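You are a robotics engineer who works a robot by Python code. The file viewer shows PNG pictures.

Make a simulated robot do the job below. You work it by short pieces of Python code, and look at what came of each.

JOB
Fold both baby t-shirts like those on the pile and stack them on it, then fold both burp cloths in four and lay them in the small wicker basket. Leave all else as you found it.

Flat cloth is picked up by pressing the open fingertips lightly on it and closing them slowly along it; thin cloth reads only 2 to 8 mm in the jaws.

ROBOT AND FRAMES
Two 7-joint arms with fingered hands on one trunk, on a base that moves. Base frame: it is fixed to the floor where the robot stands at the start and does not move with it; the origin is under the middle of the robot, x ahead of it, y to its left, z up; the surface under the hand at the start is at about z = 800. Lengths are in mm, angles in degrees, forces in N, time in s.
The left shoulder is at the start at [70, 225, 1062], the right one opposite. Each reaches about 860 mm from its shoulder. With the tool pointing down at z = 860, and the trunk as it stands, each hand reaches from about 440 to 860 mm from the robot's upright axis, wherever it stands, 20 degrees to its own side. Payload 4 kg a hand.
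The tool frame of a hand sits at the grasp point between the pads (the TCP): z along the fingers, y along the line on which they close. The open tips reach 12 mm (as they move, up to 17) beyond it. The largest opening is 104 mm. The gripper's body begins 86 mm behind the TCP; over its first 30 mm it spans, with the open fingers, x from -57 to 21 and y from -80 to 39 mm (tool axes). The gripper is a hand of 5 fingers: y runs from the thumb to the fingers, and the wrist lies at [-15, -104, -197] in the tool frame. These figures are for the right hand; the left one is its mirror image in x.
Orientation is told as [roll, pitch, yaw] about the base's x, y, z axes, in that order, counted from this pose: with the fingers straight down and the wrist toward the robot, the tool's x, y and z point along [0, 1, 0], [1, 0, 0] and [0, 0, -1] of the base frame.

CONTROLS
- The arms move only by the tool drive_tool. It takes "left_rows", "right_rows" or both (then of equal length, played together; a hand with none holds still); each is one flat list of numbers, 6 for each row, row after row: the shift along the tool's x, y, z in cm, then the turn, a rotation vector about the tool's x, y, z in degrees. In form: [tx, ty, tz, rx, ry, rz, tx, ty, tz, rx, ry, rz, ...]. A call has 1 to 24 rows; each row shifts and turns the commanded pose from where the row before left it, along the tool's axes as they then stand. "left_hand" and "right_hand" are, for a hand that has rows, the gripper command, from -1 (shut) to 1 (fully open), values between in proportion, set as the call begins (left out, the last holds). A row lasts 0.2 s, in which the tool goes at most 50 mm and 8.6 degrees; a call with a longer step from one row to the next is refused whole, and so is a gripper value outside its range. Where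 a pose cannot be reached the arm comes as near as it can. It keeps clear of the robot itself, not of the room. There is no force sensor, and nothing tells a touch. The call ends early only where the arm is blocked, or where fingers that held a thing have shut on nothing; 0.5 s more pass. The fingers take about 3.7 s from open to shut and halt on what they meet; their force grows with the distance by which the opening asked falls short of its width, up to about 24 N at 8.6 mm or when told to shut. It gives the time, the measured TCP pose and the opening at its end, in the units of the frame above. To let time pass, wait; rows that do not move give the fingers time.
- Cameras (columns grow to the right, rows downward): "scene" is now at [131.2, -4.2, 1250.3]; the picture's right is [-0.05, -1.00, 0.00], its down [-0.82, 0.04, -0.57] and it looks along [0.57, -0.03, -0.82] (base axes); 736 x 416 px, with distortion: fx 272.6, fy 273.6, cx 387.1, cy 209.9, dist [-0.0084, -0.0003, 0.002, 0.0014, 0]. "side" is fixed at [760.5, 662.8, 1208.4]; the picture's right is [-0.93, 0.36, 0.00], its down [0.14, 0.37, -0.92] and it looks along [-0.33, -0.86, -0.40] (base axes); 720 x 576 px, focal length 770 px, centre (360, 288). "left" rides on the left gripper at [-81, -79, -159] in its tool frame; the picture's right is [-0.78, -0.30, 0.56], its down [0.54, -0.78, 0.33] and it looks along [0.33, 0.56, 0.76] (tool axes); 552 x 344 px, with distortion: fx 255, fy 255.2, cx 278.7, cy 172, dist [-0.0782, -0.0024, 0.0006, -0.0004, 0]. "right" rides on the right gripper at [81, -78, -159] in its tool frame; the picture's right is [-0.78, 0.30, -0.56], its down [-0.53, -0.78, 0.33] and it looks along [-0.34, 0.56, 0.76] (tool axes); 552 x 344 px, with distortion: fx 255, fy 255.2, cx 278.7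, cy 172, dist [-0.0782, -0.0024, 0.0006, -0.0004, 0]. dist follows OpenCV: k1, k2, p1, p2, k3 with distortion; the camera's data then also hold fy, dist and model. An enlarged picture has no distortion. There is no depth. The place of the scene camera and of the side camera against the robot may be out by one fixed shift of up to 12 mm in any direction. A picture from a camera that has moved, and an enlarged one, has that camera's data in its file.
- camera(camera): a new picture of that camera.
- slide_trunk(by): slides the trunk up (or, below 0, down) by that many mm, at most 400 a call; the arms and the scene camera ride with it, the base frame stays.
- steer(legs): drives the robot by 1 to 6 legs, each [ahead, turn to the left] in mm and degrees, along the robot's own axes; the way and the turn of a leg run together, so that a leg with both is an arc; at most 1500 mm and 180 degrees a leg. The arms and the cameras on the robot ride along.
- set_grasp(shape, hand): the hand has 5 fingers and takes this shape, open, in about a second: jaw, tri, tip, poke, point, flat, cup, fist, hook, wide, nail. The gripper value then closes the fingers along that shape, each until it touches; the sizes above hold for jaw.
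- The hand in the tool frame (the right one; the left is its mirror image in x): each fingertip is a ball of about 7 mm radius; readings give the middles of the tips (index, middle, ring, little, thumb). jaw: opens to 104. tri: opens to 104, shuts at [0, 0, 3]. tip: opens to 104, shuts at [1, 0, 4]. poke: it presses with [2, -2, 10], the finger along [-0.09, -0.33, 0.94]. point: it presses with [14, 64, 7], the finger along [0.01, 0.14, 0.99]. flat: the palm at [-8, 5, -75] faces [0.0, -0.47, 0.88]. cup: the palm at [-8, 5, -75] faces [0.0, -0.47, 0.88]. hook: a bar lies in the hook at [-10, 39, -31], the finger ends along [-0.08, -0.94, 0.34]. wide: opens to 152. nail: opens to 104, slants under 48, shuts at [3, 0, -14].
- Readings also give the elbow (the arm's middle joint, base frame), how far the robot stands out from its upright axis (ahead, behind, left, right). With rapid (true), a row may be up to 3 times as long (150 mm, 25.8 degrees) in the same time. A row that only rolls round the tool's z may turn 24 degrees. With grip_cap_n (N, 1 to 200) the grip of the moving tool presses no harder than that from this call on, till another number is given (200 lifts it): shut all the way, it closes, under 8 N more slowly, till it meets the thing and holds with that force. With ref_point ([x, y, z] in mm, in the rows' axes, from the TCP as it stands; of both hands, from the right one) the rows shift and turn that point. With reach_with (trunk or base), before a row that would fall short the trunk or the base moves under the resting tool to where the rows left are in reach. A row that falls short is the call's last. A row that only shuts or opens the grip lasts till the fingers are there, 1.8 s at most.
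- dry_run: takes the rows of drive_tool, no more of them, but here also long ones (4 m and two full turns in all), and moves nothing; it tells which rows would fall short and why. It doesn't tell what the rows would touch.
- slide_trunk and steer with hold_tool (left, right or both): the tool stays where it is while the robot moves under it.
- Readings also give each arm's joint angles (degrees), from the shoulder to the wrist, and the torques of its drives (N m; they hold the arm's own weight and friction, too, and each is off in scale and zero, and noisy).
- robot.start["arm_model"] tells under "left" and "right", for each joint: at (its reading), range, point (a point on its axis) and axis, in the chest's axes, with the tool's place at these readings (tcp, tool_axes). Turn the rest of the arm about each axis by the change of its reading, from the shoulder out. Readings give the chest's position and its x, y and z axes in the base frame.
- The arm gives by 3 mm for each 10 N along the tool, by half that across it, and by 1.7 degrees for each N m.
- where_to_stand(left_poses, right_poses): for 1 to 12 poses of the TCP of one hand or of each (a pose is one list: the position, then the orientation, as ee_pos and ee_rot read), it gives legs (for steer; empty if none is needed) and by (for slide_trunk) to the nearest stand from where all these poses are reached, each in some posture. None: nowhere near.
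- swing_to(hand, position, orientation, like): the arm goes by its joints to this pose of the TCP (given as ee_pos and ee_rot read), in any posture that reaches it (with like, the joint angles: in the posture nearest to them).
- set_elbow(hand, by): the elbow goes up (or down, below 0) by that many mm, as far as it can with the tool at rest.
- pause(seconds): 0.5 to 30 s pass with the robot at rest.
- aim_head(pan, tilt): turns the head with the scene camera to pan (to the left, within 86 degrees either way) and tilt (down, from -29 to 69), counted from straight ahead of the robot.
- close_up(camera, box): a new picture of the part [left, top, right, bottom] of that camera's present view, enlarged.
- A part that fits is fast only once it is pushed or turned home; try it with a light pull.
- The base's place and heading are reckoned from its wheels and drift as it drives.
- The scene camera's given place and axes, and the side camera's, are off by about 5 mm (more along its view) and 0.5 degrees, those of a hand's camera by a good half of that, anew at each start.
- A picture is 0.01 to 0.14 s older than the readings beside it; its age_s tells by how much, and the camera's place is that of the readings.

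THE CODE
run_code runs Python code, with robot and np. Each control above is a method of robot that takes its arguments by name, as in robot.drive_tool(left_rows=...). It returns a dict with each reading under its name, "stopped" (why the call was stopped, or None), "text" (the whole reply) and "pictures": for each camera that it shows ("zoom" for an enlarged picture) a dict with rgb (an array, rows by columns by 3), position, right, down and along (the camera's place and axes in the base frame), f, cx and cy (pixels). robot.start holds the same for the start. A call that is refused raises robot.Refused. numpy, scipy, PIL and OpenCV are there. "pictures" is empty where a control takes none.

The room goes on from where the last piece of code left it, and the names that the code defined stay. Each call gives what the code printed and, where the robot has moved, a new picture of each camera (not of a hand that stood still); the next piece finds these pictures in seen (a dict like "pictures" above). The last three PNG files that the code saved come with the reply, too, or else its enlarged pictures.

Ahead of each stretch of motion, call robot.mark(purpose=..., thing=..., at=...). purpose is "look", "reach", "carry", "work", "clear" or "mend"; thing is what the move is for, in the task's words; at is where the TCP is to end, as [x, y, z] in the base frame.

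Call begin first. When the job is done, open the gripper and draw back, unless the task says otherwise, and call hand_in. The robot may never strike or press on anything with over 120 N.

Request:
begin()

```text
The code runs in /workdir/runs/start0.
clock: 0.0
left_ee_pos: [577.0, 200.2, 1022.6]
left_ee_rot: [0.0, 0.1, 0.1]
left_finger_gap: 103.7
left_shape: jaw
left_fingertips: [[-5.7, 58.4, 3.5], [10.7, 58.4, 4.3], [28.0, 60.1, -0.4], [43.0, 56.7, -19.1], [0.4, -59.1, 2.9]]
left_joint angles: [88.1, 43.2, -58.5, 102.4, 63.8, -98.0, 49.7]
left_joint torques: [16.46, -0.88, 6.75, 0.02, -0.61, 0.53, -0.01]
left_elbow: [323.0, 438.0, 1065.0]
right_ee_pos: [545.9, -273.7, 1022.5]
right_ee_rot: [0.0, 0.1, 0.1]
right_finger_gap: 103.7
right_shape: jaw
right_fingertips: [[5.6, 57.6, 3.2], [-11.1, 58.3, 2.8], [-27.6, 58.4, -0.2], [-43.5, 56.7, -18.7], [0.0, -59.5, 2.5]]
right_joint angles: [80.6, 53.7, -47.6, 108.1, -113.7, 99.5, -137.6]
right_joint torques: [14.07, 1.18, 6.9, 0.13, -0.61, -0.65, -0.05]
right_elbow: [277.0, -482.0, 1042.0]
trunk travel left (down, up): [-557.0, 383.0]
robot x, y, heading: [-3.6, -1.5, 0.2]
stands out: [650.0, 270.0, 520.0, 560.0]
chest position: [0.2, -0.1, 1062.4]
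chest axes: [[1.0, 0.0, -0.0002], [0.0, 1.0, 0.0], [0.0002, 0.0, 1.0]]
head pan, tilt: [-2.9, 54.9]
at 0 s; pictures: scene, right, left, side
```

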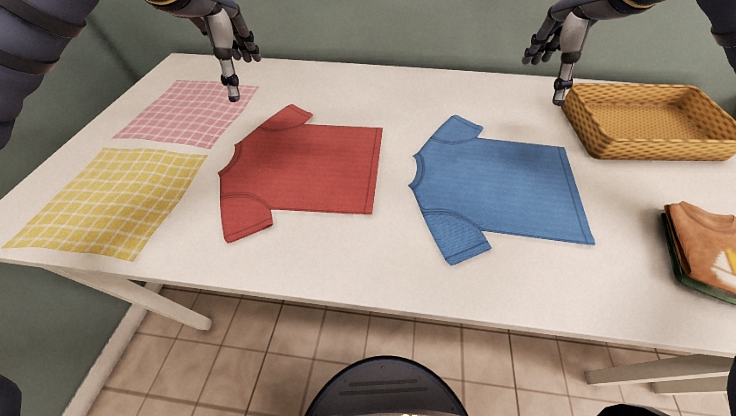

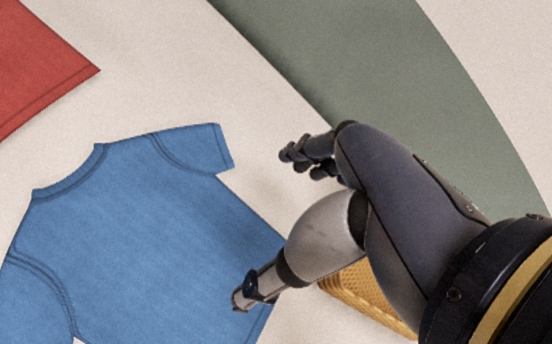

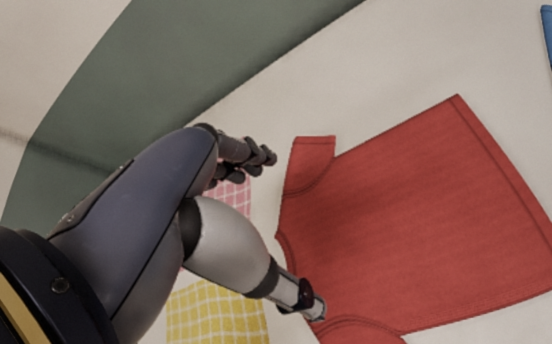

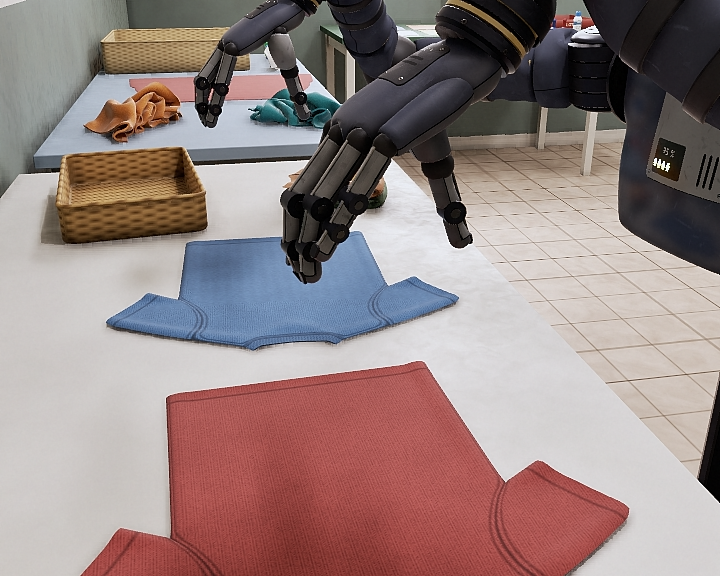

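```python
s=robot.start
print(s.keys())
for k,v in s.items():
    if k not in('pictures','text'): print(k,v)
for k,p in s['pictures'].items():
    print(k,{a:(b if a!='rgb' else b.shape) for a,b in p.items()})
r=robot.close_up(camera='scene',box=[616,180,736,320])
print(r['text'])
r=robot.close_up(camera='side',box=[260,130,420,230])
```

```text
dict_keys(['stopped', 'text', 'clock', 'left_ee_pos', 'left_ee_rot', 'left_finger_gap', 'left_shape', 'left_fingertips', 'left_joint angles', 'left_joint torques', 'left_elbow', 'right_ee_pos', 'right_ee_rot', 'right_finger_gap', 'right_shape', 'right_fingertips', 'right_joint angles', 'right_joint torques', 'right_elbow', 'trunk travel left (down, up)', 'robot x, y, heading', 'stands out', 'chest position', 'chest axes', 'head pan, tilt', 'pictures', 'arm_model'])
stopped None
clock 0.0
left_ee_pos [577.0, 200.2, 1022.6]
left_ee_rot [0.0, 0.1, 0.1]
left_finger_gap 103.7
left_shape jaw
left_fingertips [[-5.7, 58.4, 3.5], [10.7, 58.4, 4.3], [28.0, 60.1, -0.4], [43.0, 56.7, -19.1], [0.4, -59.1, 2.9]]
left_joint angles [88.1, 43.2, -58.5, 102.4, 63.8, -98.0, 49.7]
left_joint torques [16.46, -0.88, 6.75, 0.02, -0.61, 0.53, -0.01]
left_elbow [323.0, 438.0, 1065.0]
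right_ee_pos [545.9, -273.7, 1022.5]
right_ee_rot [0.0, 0.1, 0.1]
right_finger_gap 103.7
right_shape jaw
right_fingertips [[5.6, 57.6, 3.2], [-11.1, 58.3, 2.8], [-27.6, 58.4, -0.2], [-43.5, 56.7, -18.7], [0.0, -59.5, 2.5]]
right_joint angles [80.6, 53.7, -47.6, 108.1, -113.7, 99.5, -137.6]
right_joint torques [14.07, 1.18, 6.9, 0.13, -0.61, -0.65, -0.05]
right_elbow [277.0, -482.0, 1042.0]
trunk travel left (down, up) [-557.0, 383.0]
robot x, y, heading [-3.6, -1.5, 0.2]
stands out [650.0, 270.0, 520.0, 560.0]
chest position [0.2, -0.1, 1062.4]
chest axes [[1.0, 0.0, -0.0002], [0.0, 1.0, 0.0], [0.0002, 0.0, 1.0]]
head pan, tilt [-2.9, 54.9]
arm_model {'left': {'at': [88.1, 43.18, -58.5, 102.43, 63.75, -97.97, 49.68], 'range': [[-66.0, 170.0], [-23.0, 147.0], [-147.0, 147.0], [2.0, 144.0], [-164.0, 164.0], [-115.0, 115.0], [-172.0, 172.0]], 'point': [[69.8, 155.0, 0.1], [69.8, 225.0, 0.1], [142.0, 292.8, -2.3], [322.3, 438.4, 2.2], [381.7, 374.3, 53.2], [472.2, 215.2, 157.8], [505.3, 215.2, 113.9]], 'axis': [[0.0, -1.0, 0.0], [0.0329, 0.0, 0.9995], [-0.7288, -0.6843, 0.024], [0.3293, -0.3811, -0.8639], [-0.4294, 0.7544, -0.4965], [-0.6086, -0.6479, -0.4582], [-0.6013, -0.0002, 0.799]], 'slides': [False, False, False, False, False, False, False], 'tcp': [576.6, 200.2, -39.5], 'tool_axes': [[-0.0009, 1.0, -0.0004], [1.0, 0.0009, -0.0006], [-0.0006, -0.0004, -1.0]]}, 'right': {'at': [80.57, 53.73, -47.61, 108.09, -113.7, 99.52, -137.62], 'range': [[-66.0, 170.0], [-23.0, 147.0], [-147.0, 147.0], [2.0, 144.0], [-164.0, 164.0], [-115.0, 115.0], [-172.0, 172.0]], 'point': [[69.8, -155.0, 0.1], [69.8, -225.0, 0.1], [127.6, -304.8, -9.5], [276.3, -482.3, -20.5], [339.6, -428.9, 37.7], [441.2, -288.6, 157.7], [474.3, -288.6, 113.8]], 'axis': [[0.0, -1.0, 0.0], [-0.1637, 0.0, -0.9865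], [0.5836, -0.8063, -0.0968], [-0.4153, -0.3987, 0.8176], [0.4821, 0.6657, 0.5695], [-0.5394, 0.7378, -0.4058], [0.6011, 0.0, -0.7992]], 'slides': [False, False, False, False, False, False, False], 'tcp': [545.5, -273.6, -39.6], 'tool_axes': [[-0.001, 1.0, -0.0008], [1.0, 0.0009, -0.0009], [-0.0009, -0.0008, -1.0]]}}
scene {'position': array([ 131.2,   -4.2, 1250.3]), 'right': array([-0.0503, -0.9987,  0.    ]), 'down': array([-0.8175,  0.0412, -0.5744]), 'along': array([ 0.5737, -0.0289, -0.8186]), 'f': 272.6, 'cx': 387.1, 'cy': 209.9, 'fy': 273.6, 'dist': array([-0.0084, -0.0003,  0.002 ,  0.0014,  0.    ]), 'model': 'radial', 'age_s': 0.043, 'rgb': (416, 736, 3)}
right {'position': array([ 467.5, -192.6, 1181.9]), 'right': array([ 0.2963, -0.7752,  0.558 ]), 'down': array([-0.7768, -0.5354, -0.3314]), 'along': array([ 0.5556, -0.3352, -0.7609]), 'f': 255.0, 'cx': 278.7, 'cy': 172.0, 'fy': 255.2, 'dist': array([-0.0782, -0.0024,  0.0006, -0.0004,  0.    ]), 'model': 'radial', 'age_s': 0.014, 'rgb': (344, 552, 3)}
left {'position': array([ 498.1,  120. , 1182.1]), 'right': array([-0.2962, -0.7768, -0.5557]), 'down': array([-0.7766,  0.5346, -0.3333]), 'along': array([ 0.5559,  0.3328, -0.7617]), 'f': 255.0, 'cx': 278.7, 'cy': 172.0, 'fy': 255.2, 'dist': array([-0.0782, -0.0024,  0.0006, -0.0004,  0.    ]), 'model': 'radial', 'age_s': 0.049, 'rgb': (344, 552, 3)}
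side {'position': array([ 760.5,  662.8, 1208.4]), 'right': array([-0.9333,  0.3591,  0.    ]), 'down': array([ 0.1439,  0.374 , -0.9162]), 'along': array([-0.329 , -0.8551, -0.4007]), 'f': 769.5, 'cx': 360.0, 'cy': 288.0, 'age_s': 0.045, 'rgb': (576, 720, 3)}
2.95 times; it has an f, cx and cy of its own
at 0 s; pictures: 002_zoom.png, 003_zoom.png
```

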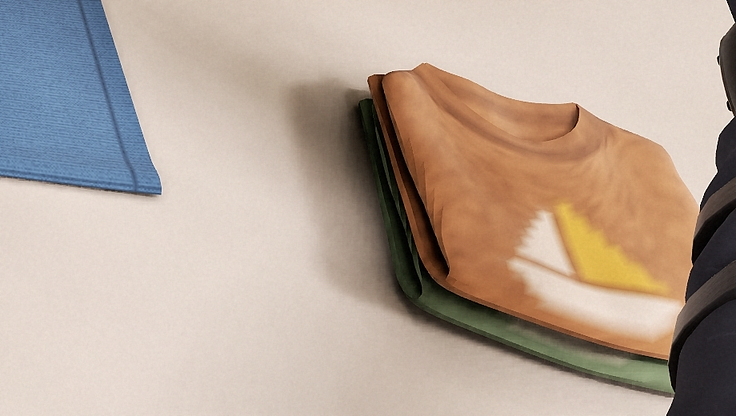

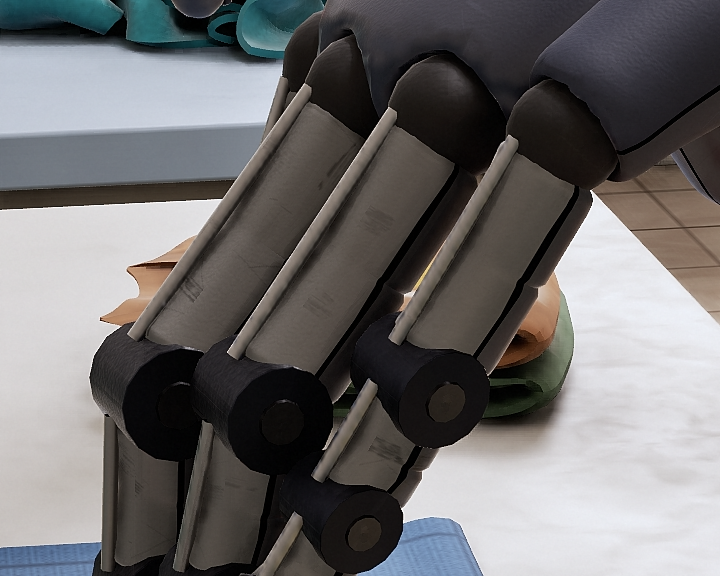

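```python
import cv2, pickle
from PIL import Image
S0=robot.start['pictures']
def ray(p,u,v):
    fx=p['f']; fy=p.get('fy',fx)
    if 'dist' in p and p['dist'] is not None:
        K=np.array([[fx,0,p['cx']],[0,fy,p['cy']],[0,0,1.]])
        x,y=cv2.undistortPoints(np.array([[[u,v]]],float),K,np.array(p['dist'],float))[0,0]
    else:
        x,y=(u-p['cx'])/fx,(v-p['cy'])/fy
    d=np.array(p['along'])+x*np.array(p['right'])+y*np.array(p['down'])
    return np.array(p['position'],float),d/np.linalg.norm(d)
def onz(p,u,v,z=800):
    o,d=ray(p,u,v); return o+d*(z-o[2])/d[2]
def proj(p,P):
    P=np.atleast_2d(np.array(P,float))-p['position']
    c=np.stack([P@p['right'],P@p['down'],P@p['along']],1)
    fx=p['f']; fy=p.get('fy',fx)
    x=c[:,0]/c[:,2]; y=c[:,1]/c[:,2]
    if 'dist' in p and p['dist'] is not None:
        k1,k2,p1,p2,k3=p['dist']; r2=x*x+y*y
        s=1+k1*r2+k2*r2**2+k3*r2**3
        x,y=x*s+2*p1*x*y+p2*(r2+2*x*x), y*s+p1*(r2+2*y*y)+2*p2*x*y
    out=np.stack([fx*x+p['cx'],fy*y+p['cy']],1)
    out[c[:,2]<=1]=-1e4
    return out
def tri(obs):
    A=np.zeros((3,3));b=np.zeros(3)
    rs=[ray(*o) for o in obs]
    for o,d in rs:
        M=np.eye(3)-np.outer(d,d);A+=M;b+=M@o
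    P=np.linalg.solve(A,b)
    return P,[round(float(np.linalg.norm(np.cross(P-o,d))),1) for o,d in rs]
def ortho(p,x0,x1,y0,y1,z=800,s=1.5,name=None,grid=50):
    # top view: up = +x, left = +y
    H=int((x1-x0)*s);W=int((y1-y0)*s)
    xx=x1-(np.arange(H)+.5)/s; yy=y1-(np.arange(W)+.5)/s
    X,Y=np.meshgrid(xx,yy,indexing='ij')
    uv=proj(p,np.stack([X.ravel(),Y.ravel(),np.full(X.size,z)],1)).astype(np.float32)
    im=cv2.remap(np.ascontiguousarray(p['rgb']),uv[:,0].reshape(H,W),uv[:,1].reshape(H,W),cv2.INTER_CUBIC)
    if grid:
        ov=im.copy()
        for x in range(int(np.ceil(x0/grid)*grid),int(x1)+1,grid):
            r=int((x1-x)*s); cv2.line(ov,(0,r),(W,r),(0,0,0),1)
        for y in range(int(np.ceil(y0/grid)*grid),int(y1)+1,grid):
            c=int((y1-y)*s); cv2.line(ov,(c,0),(c,H),(0,0,0),1)
        im=cv2.addWeighted(im,.75,ov,.25,0)
        for x in range(int(np.ceil(x0/grid)*grid),int(x1)+1,grid):
            r=int((x1-x)*s); cv2.putText(im,str(x),(2,r-2),0,.4,(0,0,255),1)
        for y in range(int(np.ceil(y0/grid)*grid),int(y1)+1,grid):
            c=int((y1-y)*s); cv2.putText(im,str(y),(c+2,12),0,.4,(0,0,255),1)
    if name: Image.fromarray(im).save(name)
    return im
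ortho(S0['scene'],200,900,-800,800,s=1.0,name='o0.png')
robot.mark(purpose='look',thing='pile of folded t-shirts and basket',at=[546,-274,1022])
r=robot.aim_head(pan=-48,tilt=46)
print(r['text'])
```

```text
clock: 1.5
left_ee_pos: [576.9, 200.2, 1022.6]
left_ee_rot: [0.0, 0.1, 0.1]
left_finger_gap: 103.7
left_shape: jaw
left_fingertips: [[-5.7, 58.4, 3.5], [10.7, 58.4, 4.3], [28.0, 60.1, -0.4], [43.0, 56.7, -19.1], [0.4, -59.1, 2.9]]
left_joint angles: [88.1, 43.2, -58.5, 102.4, 63.8, -98.0, 49.7]
left_joint torques: [16.2, -0.58, 6.97, 0.5, -0.59, 0.48, 0.01]
left_elbow: [323.0, 438.0, 1065.0]
right_ee_pos: [545.9, -273.7, 1022.5]
right_ee_rot: [0.0, 0.1, 0.1]
right_finger_gap: 103.7
right_shape: jaw
right_fingertips: [[5.6, 57.6, 3.2], [-11.1, 58.3, 2.8], [-27.6, 58.4, -0.2], [-43.5, 56.7, -18.7], [0.0, -59.5, 2.5]]
right_joint angles: [80.6, 53.7, -47.6, 108.1, -113.7, 99.5, -137.6]
right_joint torques: [14.02, 0.99, 6.83, 0.0, -0.58, -0.63, -0.04]
right_elbow: [277.0, -482.0, 1042.0]
trunk travel left (down, up): [-557.0, 383.0]
robot x, y, heading: [-3.6, -1.5, 0.2]
stands out: [650.0, 270.0, 520.0, 560.0]
chest position: [0.2, -0.1, 1062.4]
chest axes: [[1.0, 0.0, -0.0002], [0.0, 1.0, 0.0], [0.0002, 0.0, 1.0]]
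head pan, tilt: [-47.9, 46.0]
at 2 s; pictures: scene, side, o0.png
```

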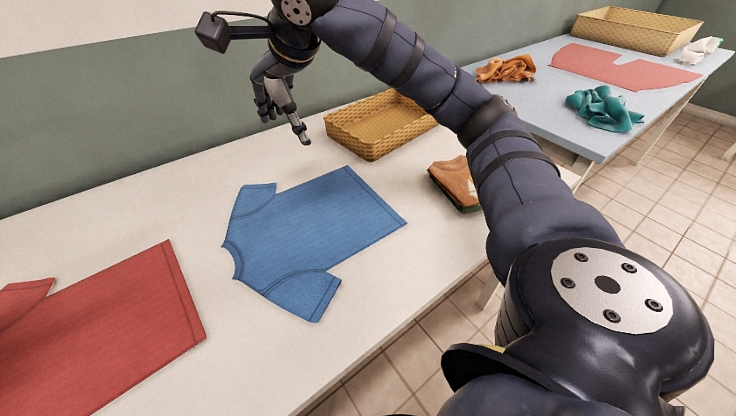

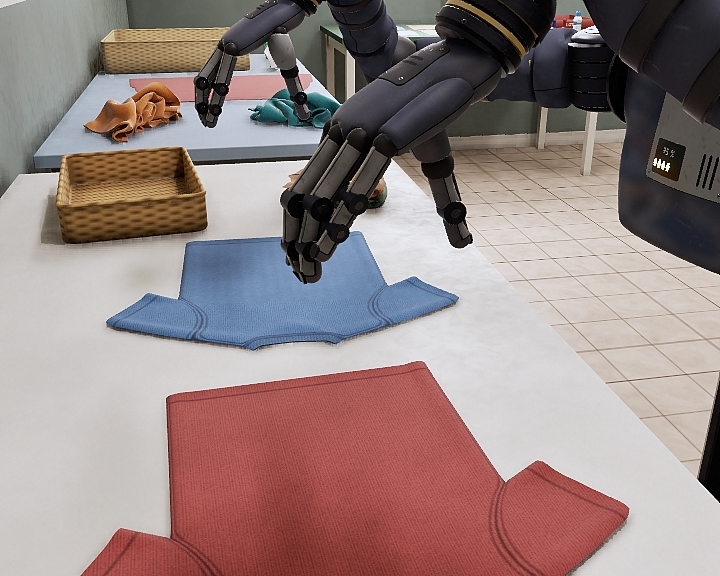

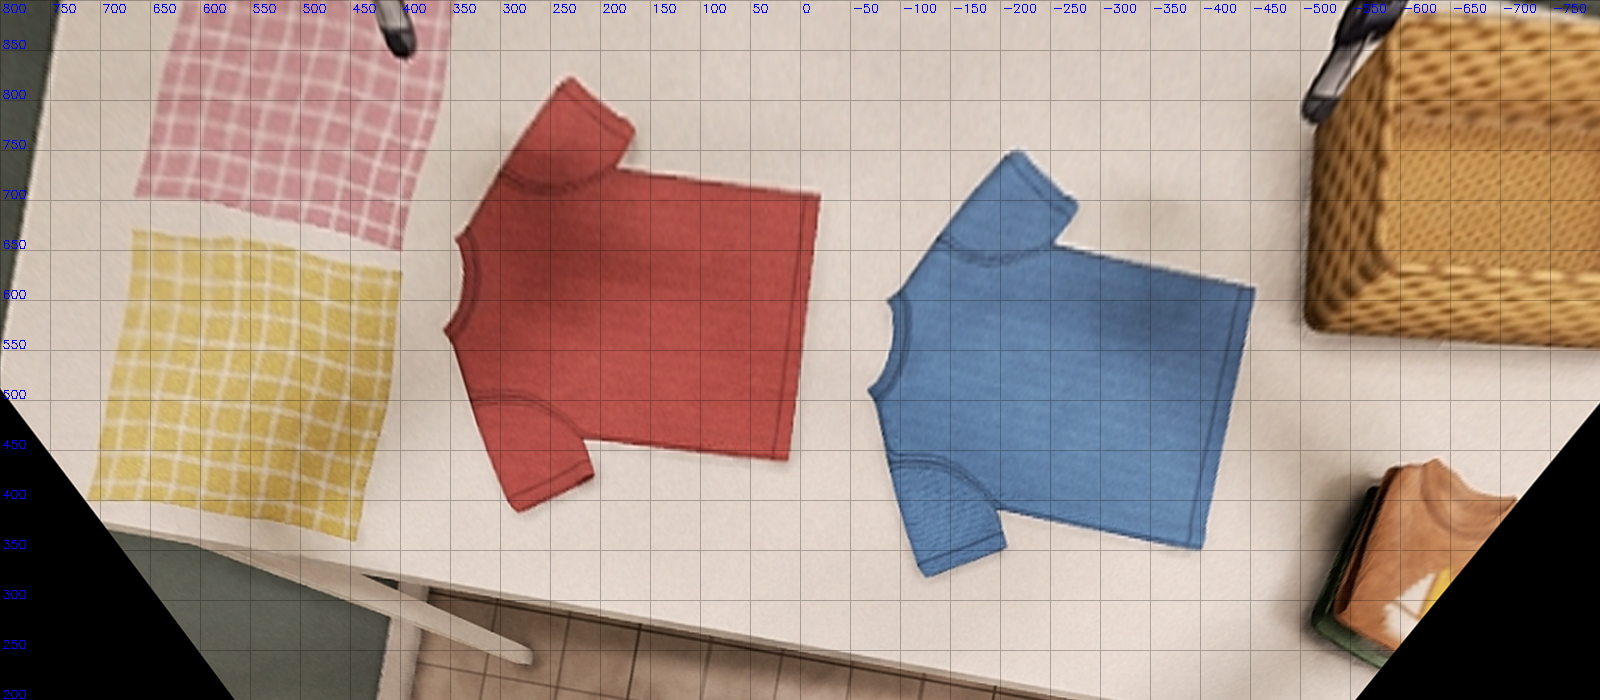

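```python
S1=dict(seen)
z1=robot.close_up(camera='scene',box=[400,135,520,225])['pictures']['zoom']
z2=robot.close_up(camera='scene',box=[200,155,420,335])['pictures']['zoom']
z3=robot.close_up(camera='side',box=[180,290,400,400])['pictures']['zoom']
print(seen['scene']['position'],seen['scene']['along'])
```

```text
[ 111.4  -67.8 1263.7] [ 0.4652 -0.5153 -0.7198]
at 2 s; pictures: 006_zoom.png, 007_zoom.png, 008_zoom.png
```

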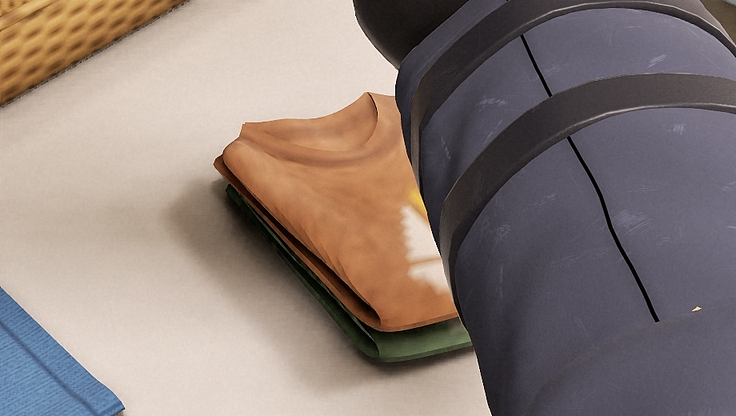

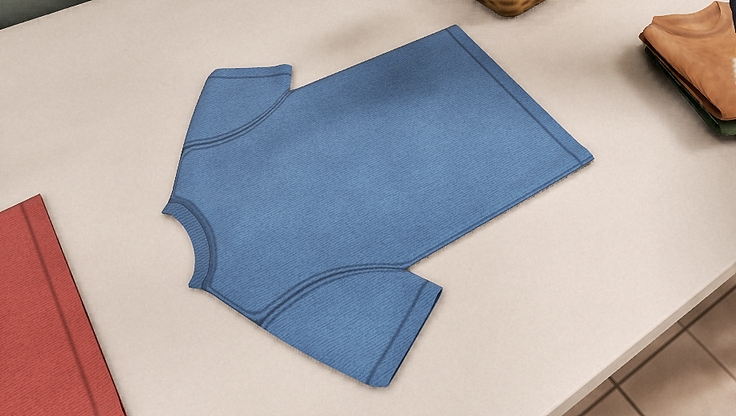

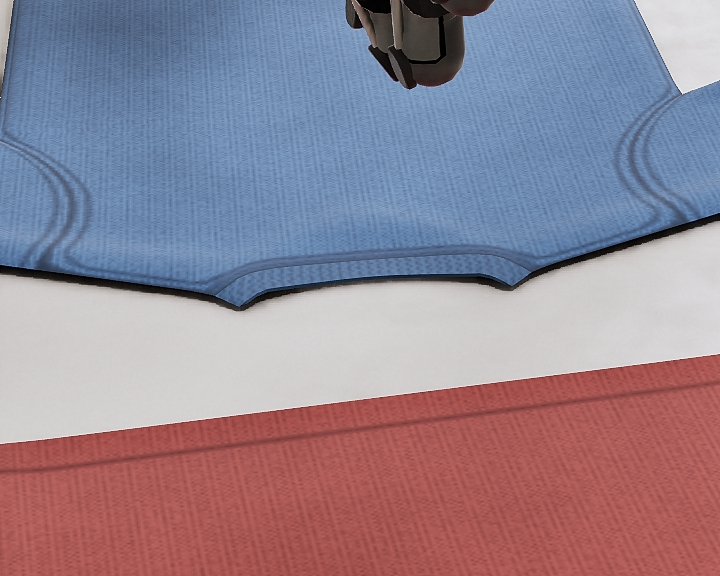

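```python
def crop(p,u,v,h=16,s=8):
    im=p['rgb']; M=np.array([[s,0,-(u-h)*s],[0,s,-(v-h)*s]],float)
    c=cv2.warpAffine(im,M,(2*h*s,2*h*s),flags=cv2.INTER_CUBIC)
    cv2.drawMarker(c,(h*s,h*s),(0,255,0),cv2.MARKER_CROSS,12,1)
    return c
pts={
 'r_hemfar':[(S0['scene'],382.5,127.5),(S1['scene'],169,238.5),(S0['side'],166.5,395),(S0['left'],458,93),(S0['right'],101,70)],
 'r_hemnear':[(S0['scene'],372.5,214),(S1['scene'],207,337.5),(S0['side'],423,361)],
 'b_slvfar':[(S0['scene'],455,114.5),(S1['scene'],244,184.5),(S0['side'],106,321),(S0['right'],218,123),(S0['left'],542,5)],
 'b_slvfar2':[(S0['scene'],483.5,127),(S1['scene'],276,182.5),(S0['side'],149,293),(S0['right'],234,167)],
 'b_hemfar':[(S0['scene'],564,147),(S1['scene'],348,165),(S0['side'],186,242)],
 'b_hemnear':[(S0['scene'],595,244),(S1['scene'],407.5,222.5),(S0['side'],361,231.5)],
 'b_necknear':[(S0['scene'],408.5,185),(S1['scene'],232,278.5),(S0['side'],337,342),(S0['right'],33,190)],
 'b_neckfar':[(S0['scene'],413,155),(S1['scene'],221,246),(S0['side'],253,348),(S0['right'],95,143.5)],
 'r_slvfar':[(S0['scene'],292.5,103.5),(S1['scene'],8,283),(S0['left'],295,136)],
 'r_slvfar2':[(S0['scene'],313,115),(S1['scene'],55,277),(S0['left'],335.5,136),(S0['side'],120,528)],
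}
rows=[]
for k,o in pts.items():
    P,e=tri(o); print(k,P.round(1),e,[onz(*a)[:2].round(0).tolist() for a in o])
    row=[crop(*a,h=10,s=6) for a in o]
    while len(row)<5: row.append(np.zeros_like(row[0]))
    rows.append(np.hstack(row))
Image.fromarray(np.hstack([np.vstack(rows[:5]),np.vstack(rows[5:])])).save('c.png')
```

```text
r_hemfar [705.2 -23.1 803.7] [3.9, 4.0, 1.8, 5.6, 5.4] [[705.0, -21.0], [705.0, -20.0], [703.0, -28.0], [710.0, -30.0], [714.0, -20.0]]
r_hemnear [435.3  10.1 804.5] [0.7, 2.0, 1.6] [[438.0, 10.0], [437.0, 12.0], [432.0, 1.0]]
b_slvfar [ 747.9 -216.3  805.7] [4.1, 3.2, 1.5, 6.5, 4.9] [[749.0, -217.0], [750.0, -218.0], [747.0, -226.0], [759.0, -214.0], [755.0, -228.0]]
b_slvfar2 [ 690.5 -276.6  805.8] [2.9, 2.0, 1.6, 5.2] [[694.0, -280.0], [695.0, -278.0], [688.0, -292.0], [700.0, -277.0]]
b_hemfar [ 611.1 -456.4  801.4] [1.4, 1.9, 3.3] [[611.0, -456.0], [610.0, -456.0], [611.0, -469.0]]
b_hemnear [ 348.9 -398.6  805.4] [0.9, 1.3, 2.1] [[351.0, -402.0], [350.0, -401.0], [343.0, -418.0]]
b_necknear [511.  -68.6 801.6] [2.1, 2.6, 4.4, 7.0] [[510.0, -69.0], [510.0, -67.0], [505.0, -75.0], [518.0, -69.0]]
b_neckfar [601.8 -88.5 802.1] [2.2, 2.4, 2.9, 6.0] [[601.0, -89.0], [601.0, -87.0], [598.0, -95.0], [609.0, -88.0]]
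r_slvfar [827.3 228.4 798. ] [1.4, 3.3, 2.8] [[822.0, 226.0], [824.0, 231.0], [828.0, 226.0]]
r_slvfar2 [765.2 160.9 803.8] [2.7, 2.4, 4.6, 0.7] [[766.0, 163.0], [771.0, 165.0], [771.0, 158.0], [765.0, 157.0]]
at 2 s; pictures: c.png
```

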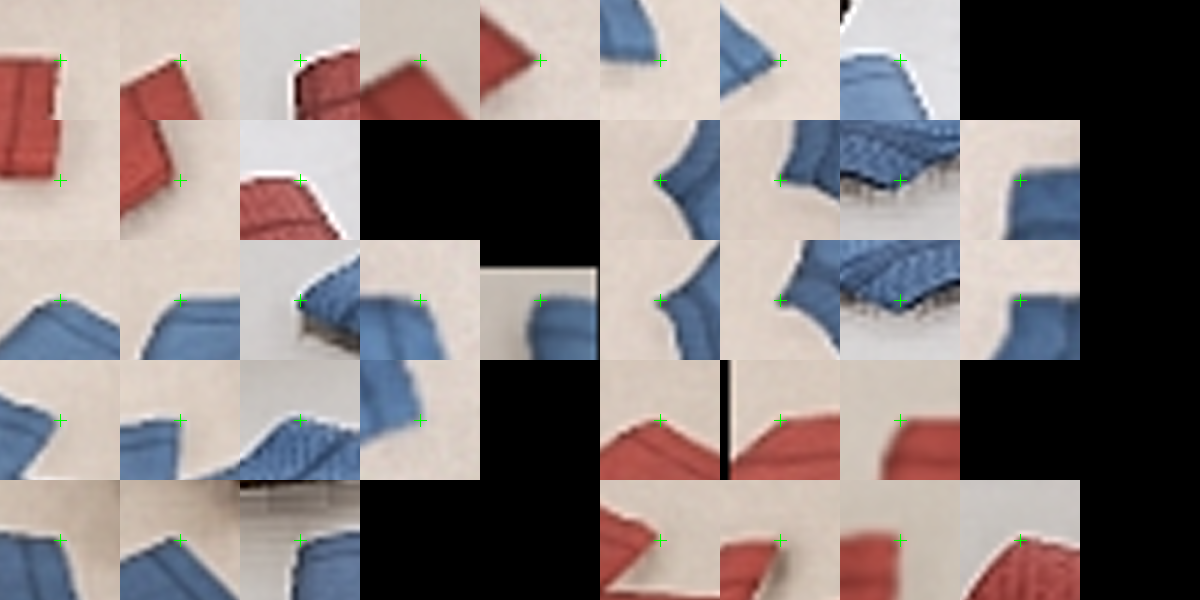

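```python
from scipy.spatial.transform import Rotation as Rot, Slerp
R0=np.array([[0,1,0],[1,0,0],[0,0,-1.]]).T
def Rm(rpy): return Rot.from_euler('xyz',rpy,degrees=True).as_matrix()@R0
def rpy(R): return Rot.from_matrix(R@R0.T).as_euler('xyz',degrees=True)
def tips(r,h): return np.array(r[h+'_ee_pos'])+np.array(r[h+'_fingertips'])@Rm(r[h+'_ee_rot']).T
ST=r
def drawtips(p,r,name=None):
    im=p['rgb'].copy()
    for h in('left','right'):
        for P in tips(r,h):
            u,v=proj(p,P)[0]; rad=7*p['f']/np.dot(P-p['position'],p['along'])
            if abs(u)<3000 and abs(v)<3000: cv2.circle(im,(int(u*16),int(v*16)),int(abs(rad)*16),(0,255,0),1,cv2.LINE_AA,4)
    if name: Image.fromarray(im).save(name)
    return im
za=robot.close_up(camera='scene',box=[225,65,345,155])['pictures']['zoom']
zb=robot.close_up(camera='side',box=[270,170,490,300])['pictures']['zoom']
zc=robot.close_up(camera='side',box=[180,40,330,140])['pictures']['zoom']
drawtips(za,ST,'a.png');drawtips(zb,ST,'b.png');drawtips(zc,ST,'c.png')
for nm,o in {'pile neckL':[(S0['scene'],684.5,201.5),(z1,246,123)],'pile neckR':[(S0['scene'],736-3,214.5),(z1,369,92)]}.items():
    print(nm,tri(o))
for z in (835,845):
    print(z,[onz(z1,*q,z).round(0).tolist() for q in [(246,123),(369,92),(224,150),(383,328),(455,316)]])
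print([onz(z1,*q,803).round(0).tolist() for q in [(225,190),(375,360),(470,347)]])
```

```text
pile neckL (array([ 408.87592738, -576.75088924,  844.29027456]), [0.4, 0.4])
pile neckR (array([ 386.52659551, -675.27882964,  825.70876876]), [0.5, 0.5])
835 [[416.0, -588.0, 835.0], [380.0, -662.0, 835.0], [410.0, -559.0, 835.0], [271.0, -497.0, 835.0], [250.0, -528.0, 835.0]]
845 [[409.0, -576.0, 845.0], [374.0, -648.0, 845.0], [403.0, -548.0, 845.0], [268.0, -487.0, 845.0], [246.0, -517.0, 845.0]]
[[410.0, -566.0, 803.0], [274.0, -507.0, 803.0], [243.0, -547.0, 803.0]]
at 2 s; pictures: a.png, b.png, c.png
```

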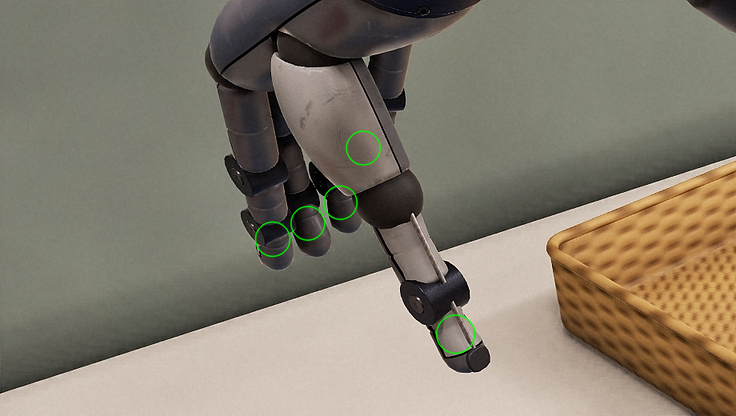

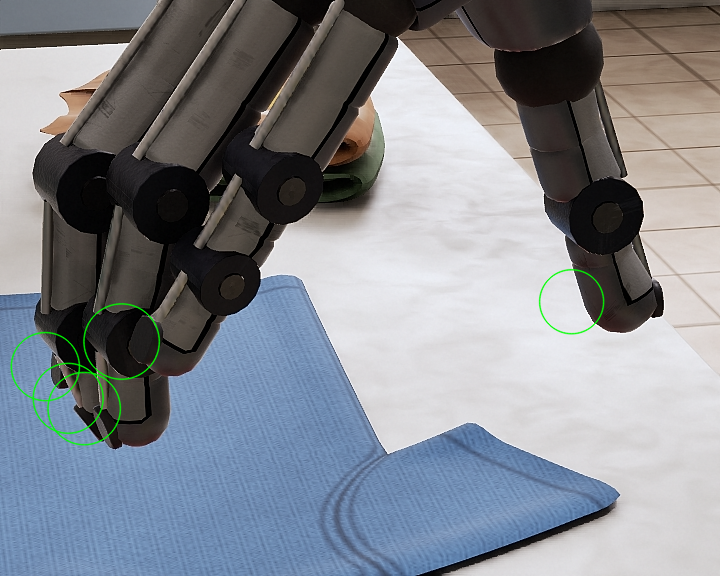

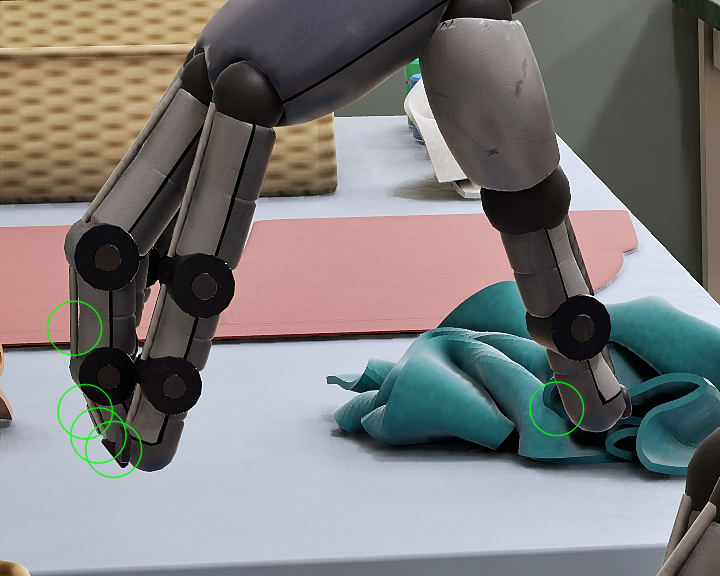

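```python
from scipy.optimize import least_squares
def adj(p,dp,dr):
    q=dict(p); M=np.stack([p['right'],p['down'],p['along']],1)
    M2=M@Rot.from_rotvec(dr,degrees=True).as_matrix()
    q['right'],q['down'],q['along']=M2.T; q['position']=np.array(p['position'])+dp
    return q
kind={id(S0['scene']):'scene',id(S1['scene']):'scene',id(S0['side']):'side',id(S0['left']):'left',id(S0['right']):'right',id(za):'scene',id(zb):'side',id(zc):'side'}
pts['b_necknear'][3]=(S0['right'],31.5,189); pts['b_neckfar'][3]=(S0['right'],94.5,143.5); pts['b_slvfar']=pts['b_slvfar'][:4]
pts['r_hemnear'][0]=(S0['scene'],371.8,213.3);pts['r_hemnear'][1]=(S1['scene'],206,337.5);pts['r_hemfar'][0]=(S0['scene'],382,127.5);pts['r_hemfar'][3]=(S0['left'],457,93.5);pts['r_hemfar'][4]=(S0['right'],100.3,70)
TL,TR=tips(ST,'left'),tips(ST,'right')
known=[(za,277,253,TR[0]),(za,315,239,TR[1]),(za,346,217,TR[2]),(za,464,353,TR[4]),(zb,614,301,TL[4]),(zb,133,411,TL[2]),(zb,163,340,TL[3]),(zc,152,445,TR[0]),(zc,597,404,TR[4])]
names=list(pts)
def unpack(x):
    return {'scene':(x[0:3]+x[3:6],x[6:9]),'side':(x[0:3]+x[9:12],x[12:15]),'left':(x[15:18],x[18:21]),'right':(x[21:24],x[24:27])}
def res(x):
    C=unpack(x); out=list(x[0:3]/7)+list(x[3:6]/3)+list(x[6:9]/.3)+list(x[9:12]/3)+list(x[12:15]/.3)+list(x[15:18]/1.7)+list(x[18:21]/.2)+list(x[21:24]/1.7)+list(x[24:27]/.2)
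    for i,n in enumerate(names):
        P=x[27+3*i:30+3*i]
        for p,u,v in pts[n]:
            k=kind[id(p)]
            out+=list((proj(adj(p,*C[k]),P)[0]-[u,v])/(1.5 if k=='side' else .7))
        out.append((P[2]-x[-1])/1.5)
    for p,u,v,P in known:
        out+=list((proj(adj(p,*C[kind[id(p)]]),P)[0]-[u,v])/5)
    return np.array(out)
x0=np.concatenate([np.zeros(27)]+[tri(pts[n])[0] for n in names]+[[804]])
sol=least_squares(res,x0); CAL=unpack(sol.x)
for k,v in CAL.items(): print(k,v[0].round(1),v[1].round(2))
for i,n in enumerate(names): print(n,sol.x[27+3*i:30+3*i].round(1))
print(sol.x[-1],np.abs(sol.fun).max(),sol.cost)
def cal(p,k):
    dp,dr=CAL[k]
    if k in('left','right'): return p
    return adj(p,dp,dr)
ortho(cal(S0['scene'],'scene'),200,1020,-850,780,z=803,s=.9,name='o0.png');
```

```text
scene [ 8.6 -5.8  0.4] [ 0.13 -0.22 -0.19]
side [ 6.3 -5.7 -0.4] [-0.06 -0.1  -0.09]
left [ 1.9  1.2 -0.1] [ 0.07 -0.2  -0.01]
right [-0.4 -1.7  0.9] [-0.08  0.15 -0.02]
r_hemfar [710.8 -24.4 804.4]
r_hemnear [445.4   7.6 805.3]
b_slvfar [ 755.5 -217.7  805. ]
b_slvfar2 [ 697.8 -279.4  805.7]
b_hemfar [ 620.5 -457.4  803.9]
b_hemnear [ 360. -403.  805.]
b_necknear [517.2 -71.4 804.3]
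b_neckfar [607.4 -91.3 804.2]
r_slvfar [827.4 225.7 804.5]
r_slvfar2 [771.8 159.9 805.4]
804.7592194148671 1.3409879725868938 15.178692448520943
at 2 s; pictures: o0.png
```

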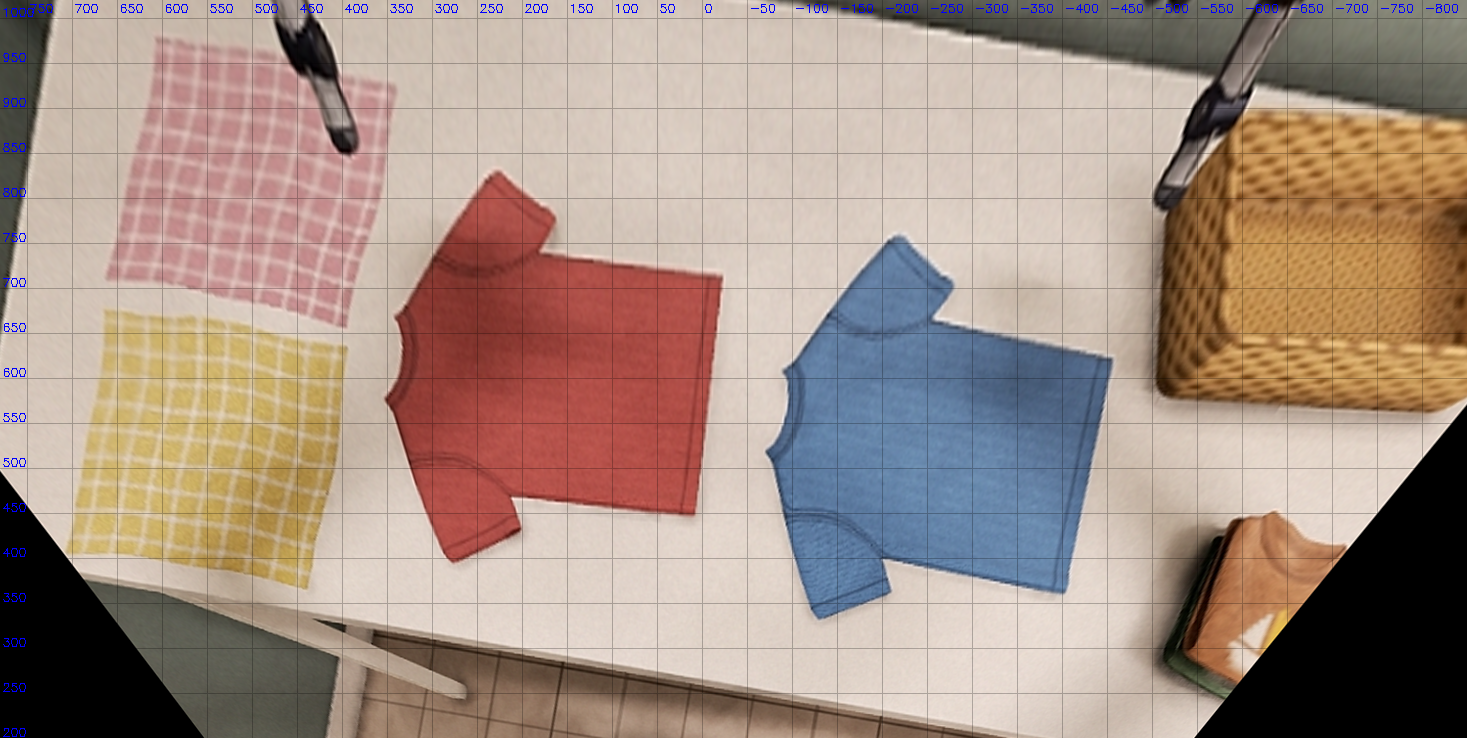

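```python
AM=robot.start['arm_model']
def fk(h,q,full=False):
    m=AM[h]; R=np.eye(3); t=np.zeros(3); P=[];A=[]
    for i in range(7):
        p=np.array(m['point'][i]); a=np.array(m['axis'][i]); a=a/np.linalg.norm(a)
        P.append(R@p+t); A.append(R@a)
        Ri=Rot.from_rotvec(a*np.radians(q[i]-m['at'][i])).as_matrix()
        t=R@(p-Ri@p)+t; R=R@Ri
    pos=R@np.array(m['tcp'])+t; Rt=R@np.array(m['tool_axes']).T
    return (pos,Rt,np.array(P),np.array(A)) if full else (pos,Rt)
def Rz(d): return Rot.from_euler('z',d,degrees=True).as_matrix()
def ik(h,pos,R,stand,q0=None,it=80):
    # stand = x,y,heading,chest z
    Rc=Rz(stand[2]); p=Rc.T@(np.array(pos,float)-[stand[0],stand[1],stand[3]]); Rt=Rc.T@R
    rg=np.array(AM[h]['range']); q=np.array(AM[h]['at'] if q0 is None else q0,float)
    mid=rg.mean(1); half=(rg[:,1]-rg[:,0])/2
    for k in range(it):
        c,Rk,P,A=fk(h,q,True)
        e=np.concatenate([p-c,200*Rot.from_matrix(Rt@Rk.T).as_rotvec()])
        J=np.vstack([np.cross(A,c-P).T,200*A.T])
        Ji=J.T@np.linalg.inv(J@J.T+100*np.eye(6))
        n=np.linalg.norm(e); dq=Ji@(e*min(1,80/max(n,1e-9)))
        if k<it-15: dq+=(np.eye(7)-Ji@J)@(-0.1*((q-mid)/half)**7)
        q=np.clip(q+np.degrees(dq),rg[:,0]+1,rg[:,1]-1)
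    c,Rk,P,A=fk(h,q,True)
    marg=np.minimum(q-rg[:,0],rg[:,1]-q)
    return q,n,marg,Rc@P[3]+[stand[0],stand[1],stand[3]]
class Shirt:
    def __init__(s,far,near):
        far=np.array(far,float);near=np.array(near,float);s.H=(far+near)/2;s.b=(far-near)/np.linalg.norm(far-near);s.a=np.array([-s.b[1],s.b[0]]);s.yaw=np.degrees(np.arctan2(s.b[1],s.b[0]))
    def P(s,a,b,z): return np.array([*(s.H+a*s.a+b*s.b),z])
    def ab(s,P): d=np.array(P)[:2]-s.H; return np.array([d@s.a,d@s.b])
B=Shirt([620.5,-457.4],[360,-403]); print(B.yaw)
def test(stand,L):
    out=[]
    for h,p,o in L:
        q,e,m,el=ik(h,p,Rm(o),stand); out.append(f"{h[0]} e{e:.0f} m{m.min():.0f}(j{m.argmin()+1}) ez{el[2]:.0f}")
    print(stand,' | '.join(out))
y=B.yaw
L=[('left',B.P(228,185,810),[0,0,y]),('right',B.P(20,120,810),[0,0,y]),('left',B.P(228,-185,810),[0,0,y]),('right',B.P(20,-120,810),[0,0,y]),('left',B.P(228,-25,825),[0,-25,y]),('left',B.P(228,25,825),[0,25,y]),('left',B.P(335,0,810),[0,0,y-90]),('left',B.P(10,0,830),[0,0,y-90])]
for st in [(0,0,0,1062),(0,0,-25,1062),(0,0,-25,1160),(0,0,-25,1220),(-60,0,-25,1062),(-60,0,-25,1160),(-30,-130,-12,1160)]: test(st,L)
c0=cal(S0['scene'],'scene');c1=cal(z1,'scene')
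a=ortho(c0,180,480,-760,-440,z=840,s=2.2,grid=20);b=ortho(c1,180,480,-760,-440,z=840,s=2.2,grid=20)
Image.fromarray(np.hstack([a,b])).save('a.png')
```

```text
-11.7955140857795
(0, 0, 0, 1062) l e195 m4(j2) ez1016 | r e0 m31(j7) ez1016 | l e0 m12(j2) ez1062 | r e0 m5(j4) ez1113 | l e0 m15(j2) ez955 | l e91 m1(j2) ez1050 | l e0 m27(j2) ez977 | l e322 m1(j2) ez1035
(0, 0, -25, 1062) l e0 m31(j2) ez1000 | r e0 m22(j7) ez1039 | l e0 m18(j4) ez1111 | r e0 m21(j4) ez996 | l e0 m11(j6) ez969 | l e0 m28(j6) ez1040 | l e0 m46(j6) ez964 | l e0 m12(j2) ez1013
(0, 0, -25, 1160) l e0 m26(j2) ez1054 | r e0 m22(j7) ez1093 | l e0 m13(j6) ez1064 | r e0 m19(j5) ez1051 | l e0 m19(j6) ez962 | l e0 m32(j6) ez1068 | l e0 m55(j6) ez1025 | l e0 m7(j2) ez1070
(0, 0, -25, 1220) l e0 m20(j2) ez1096 | r e0 m19(j7) ez1122 | l e0 m13(j6) ez1033 | r e0 m12(j5) ez1081 | l e0 m26(j6) ez991 | l e0 m36(j2) ez1091 | l e0 m61(j6) ez1064 | l e6 m1(j2) ez1124
(-60, 0, -25, 1062) l e7 m1(j4) ez1038 | r e0 m2(j7) ez1031 | l e0 m21(j6) ez1077 | r e0 m33(j4) ez1006 | l e0 m20(j6) ez954 | l e0 m28(j6) ez1033 | l e0 m43(j6) ez969 | l e22 m1(j2) ez1047
(-60, 0, -25, 1160) l e31 m1(j4) ez1072 | r e19 m1(j7) ez1080 | l e0 m17(j6) ez1044 | r e0 m23(j5) ez1062 | l e0 m28(j6) ez979 | l e0 m33(j2) ez1071 | l e0 m50(j6) ez1027 | l e41 m18(j2) ez1058
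(-30, -130, -12, 1160) l e0 m23(j2) ez1056 | r e0 m34(j5) ez1089 | l e0 m15(j4) ez1015 | r e0 m9(j5) ez1053 | l e0 m33(j6) ez966 | l e0 m34(j6) ez1066 | l e0 m45(j6) ez1025 | l e0 m14(j2) ez1052
at 2 s; pictures: a.png
```

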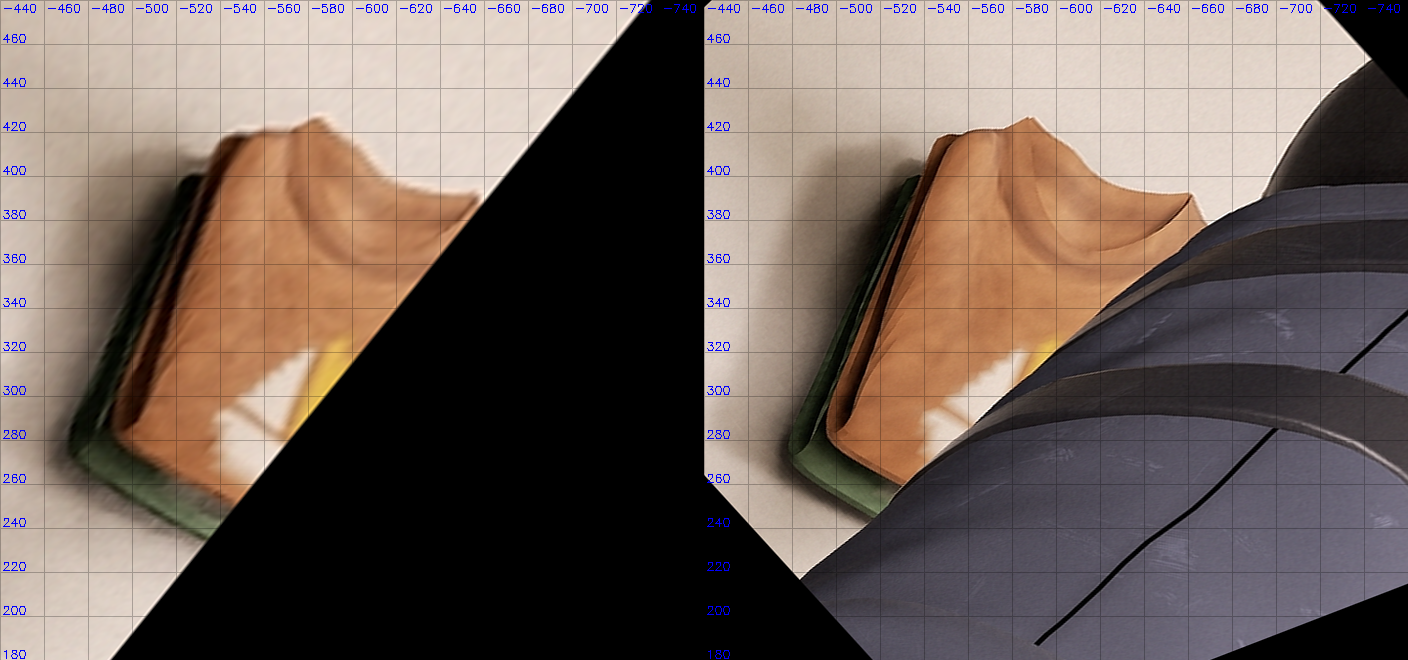

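```python
robot.mark(purpose='reach',thing='blue baby t-shirt',at=[607,-62,1022])
r=robot.steer(legs=[[0,-25]]); print(r['stopped'])
r=robot.aim_head(pan=-5,tilt=55); ST=r
def show(r,keys=('ee_pos','ee_rot','finger_gap','joint angles','joint torques')):
    print('t',r['clock'],'stopped',r['stopped'],'base',r['robot x, y, heading'],'chest',r['chest position'])
    for h in('left','right'): print(h,*[r[h+'_'+k] for k in keys])
show(r); print(r['chest axes'])
```

```text
None
t 5.1 stopped None base [1.6, 4.3, -25.1] chest [0.2, -0.1, 1062.4]
left [607.2, -64.9, 1022.3] [0.0, 0.1, -25.2] 103.7 [88.0, 43.2, -58.5, 102.5, 63.7, -98.0, 49.7] [16.32, -0.53, 6.79, 0.33, -0.66, 0.48, 0.02]
right [377.2, -480.3, 1022.4] [0.0, 0.1, -25.2] 103.7 [80.6, 53.7, -47.6, 108.1, -113.7, 99.5, -137.6] [14.14, 1.32, 6.86, 0.07, -0.63, -0.57, -0.04]
[[0.9045, -0.4264, -0.0002], [0.4264, 0.9045, 0.0], [0.0001, -0.0001, 1.0]]
at 5 s; pictures: scene, right, left, side
```

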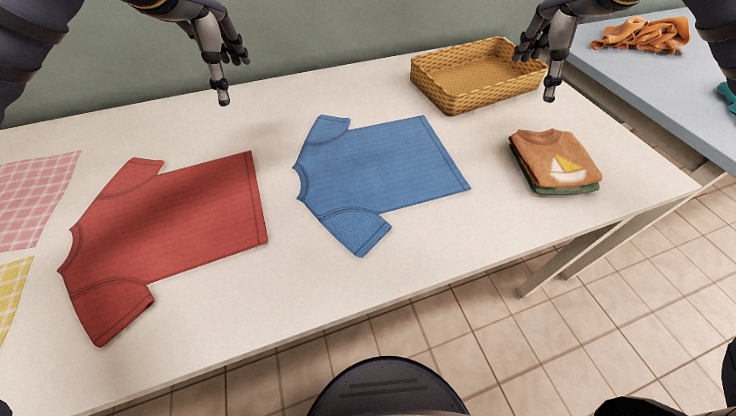

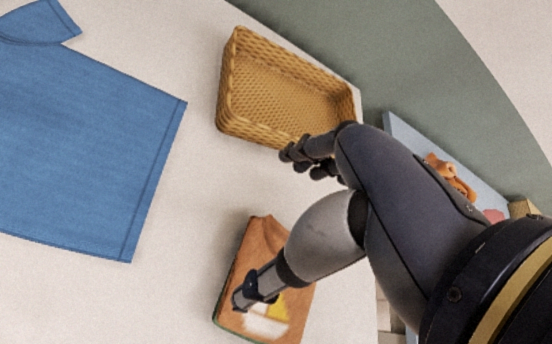

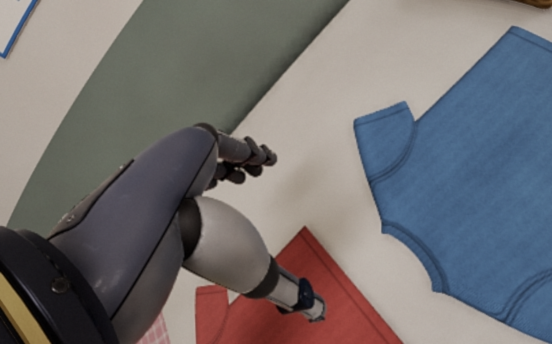

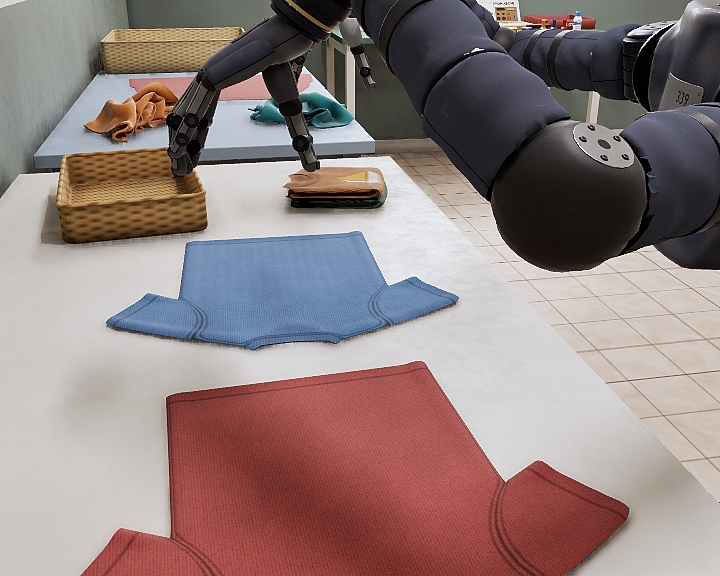

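```python
S2=dict(seen)
zp=robot.close_up(camera='scene',box=[490,115,630,205])['pictures']['zoom']
zs=robot.close_up(camera='side',box=[275,145,395,230])['pictures']['zoom']
Image.fromarray(np.vstack([zp['rgb'][:,:720],zs['rgb']])).save('a.png')
ortho(cal(zp,'scene'),160,480,-760,-440,z=840,s=2.2,grid=20,name='b.png')
a=ortho(cal(S2['scene'],'scene'),300,800,-500,-30,z=805,s=1.1);b=ortho(S2['left'],300,800,-500,-30,z=805,s=1.1);c=ortho(S2['right'],300,800,-500,-30,z=805,s=1.1)
Image.fromarray(np.hstack([a,b,c])).save('c.png')
print(onz(S2['right'],187,102.5,805),onz(S2['right'],132,263,805),onz(S2['left'],353,120,805),onz(S2['left'],512,26,805))
c2=cal(S2['scene'],'scene');print(onz(c2,423,115,805),onz(c2,471,189,805),onz(c2,318.5,114.5,805))
```

```text
[ 617.29273015 -457.91236498  805.        ] [ 356.98278842 -405.14206779  805.        ] [ 750.37719355 -224.10722474  805.        ] [ 611.18785243 -463.40958218  805.        ]
[ 615.04671205 -459.62643993  805.        ] [ 354.61714124 -404.52094026  805.        ] [ 756.70089759 -220.154249    805.        ]
at 5 s; pictures: a.png, b.png, c.png
```

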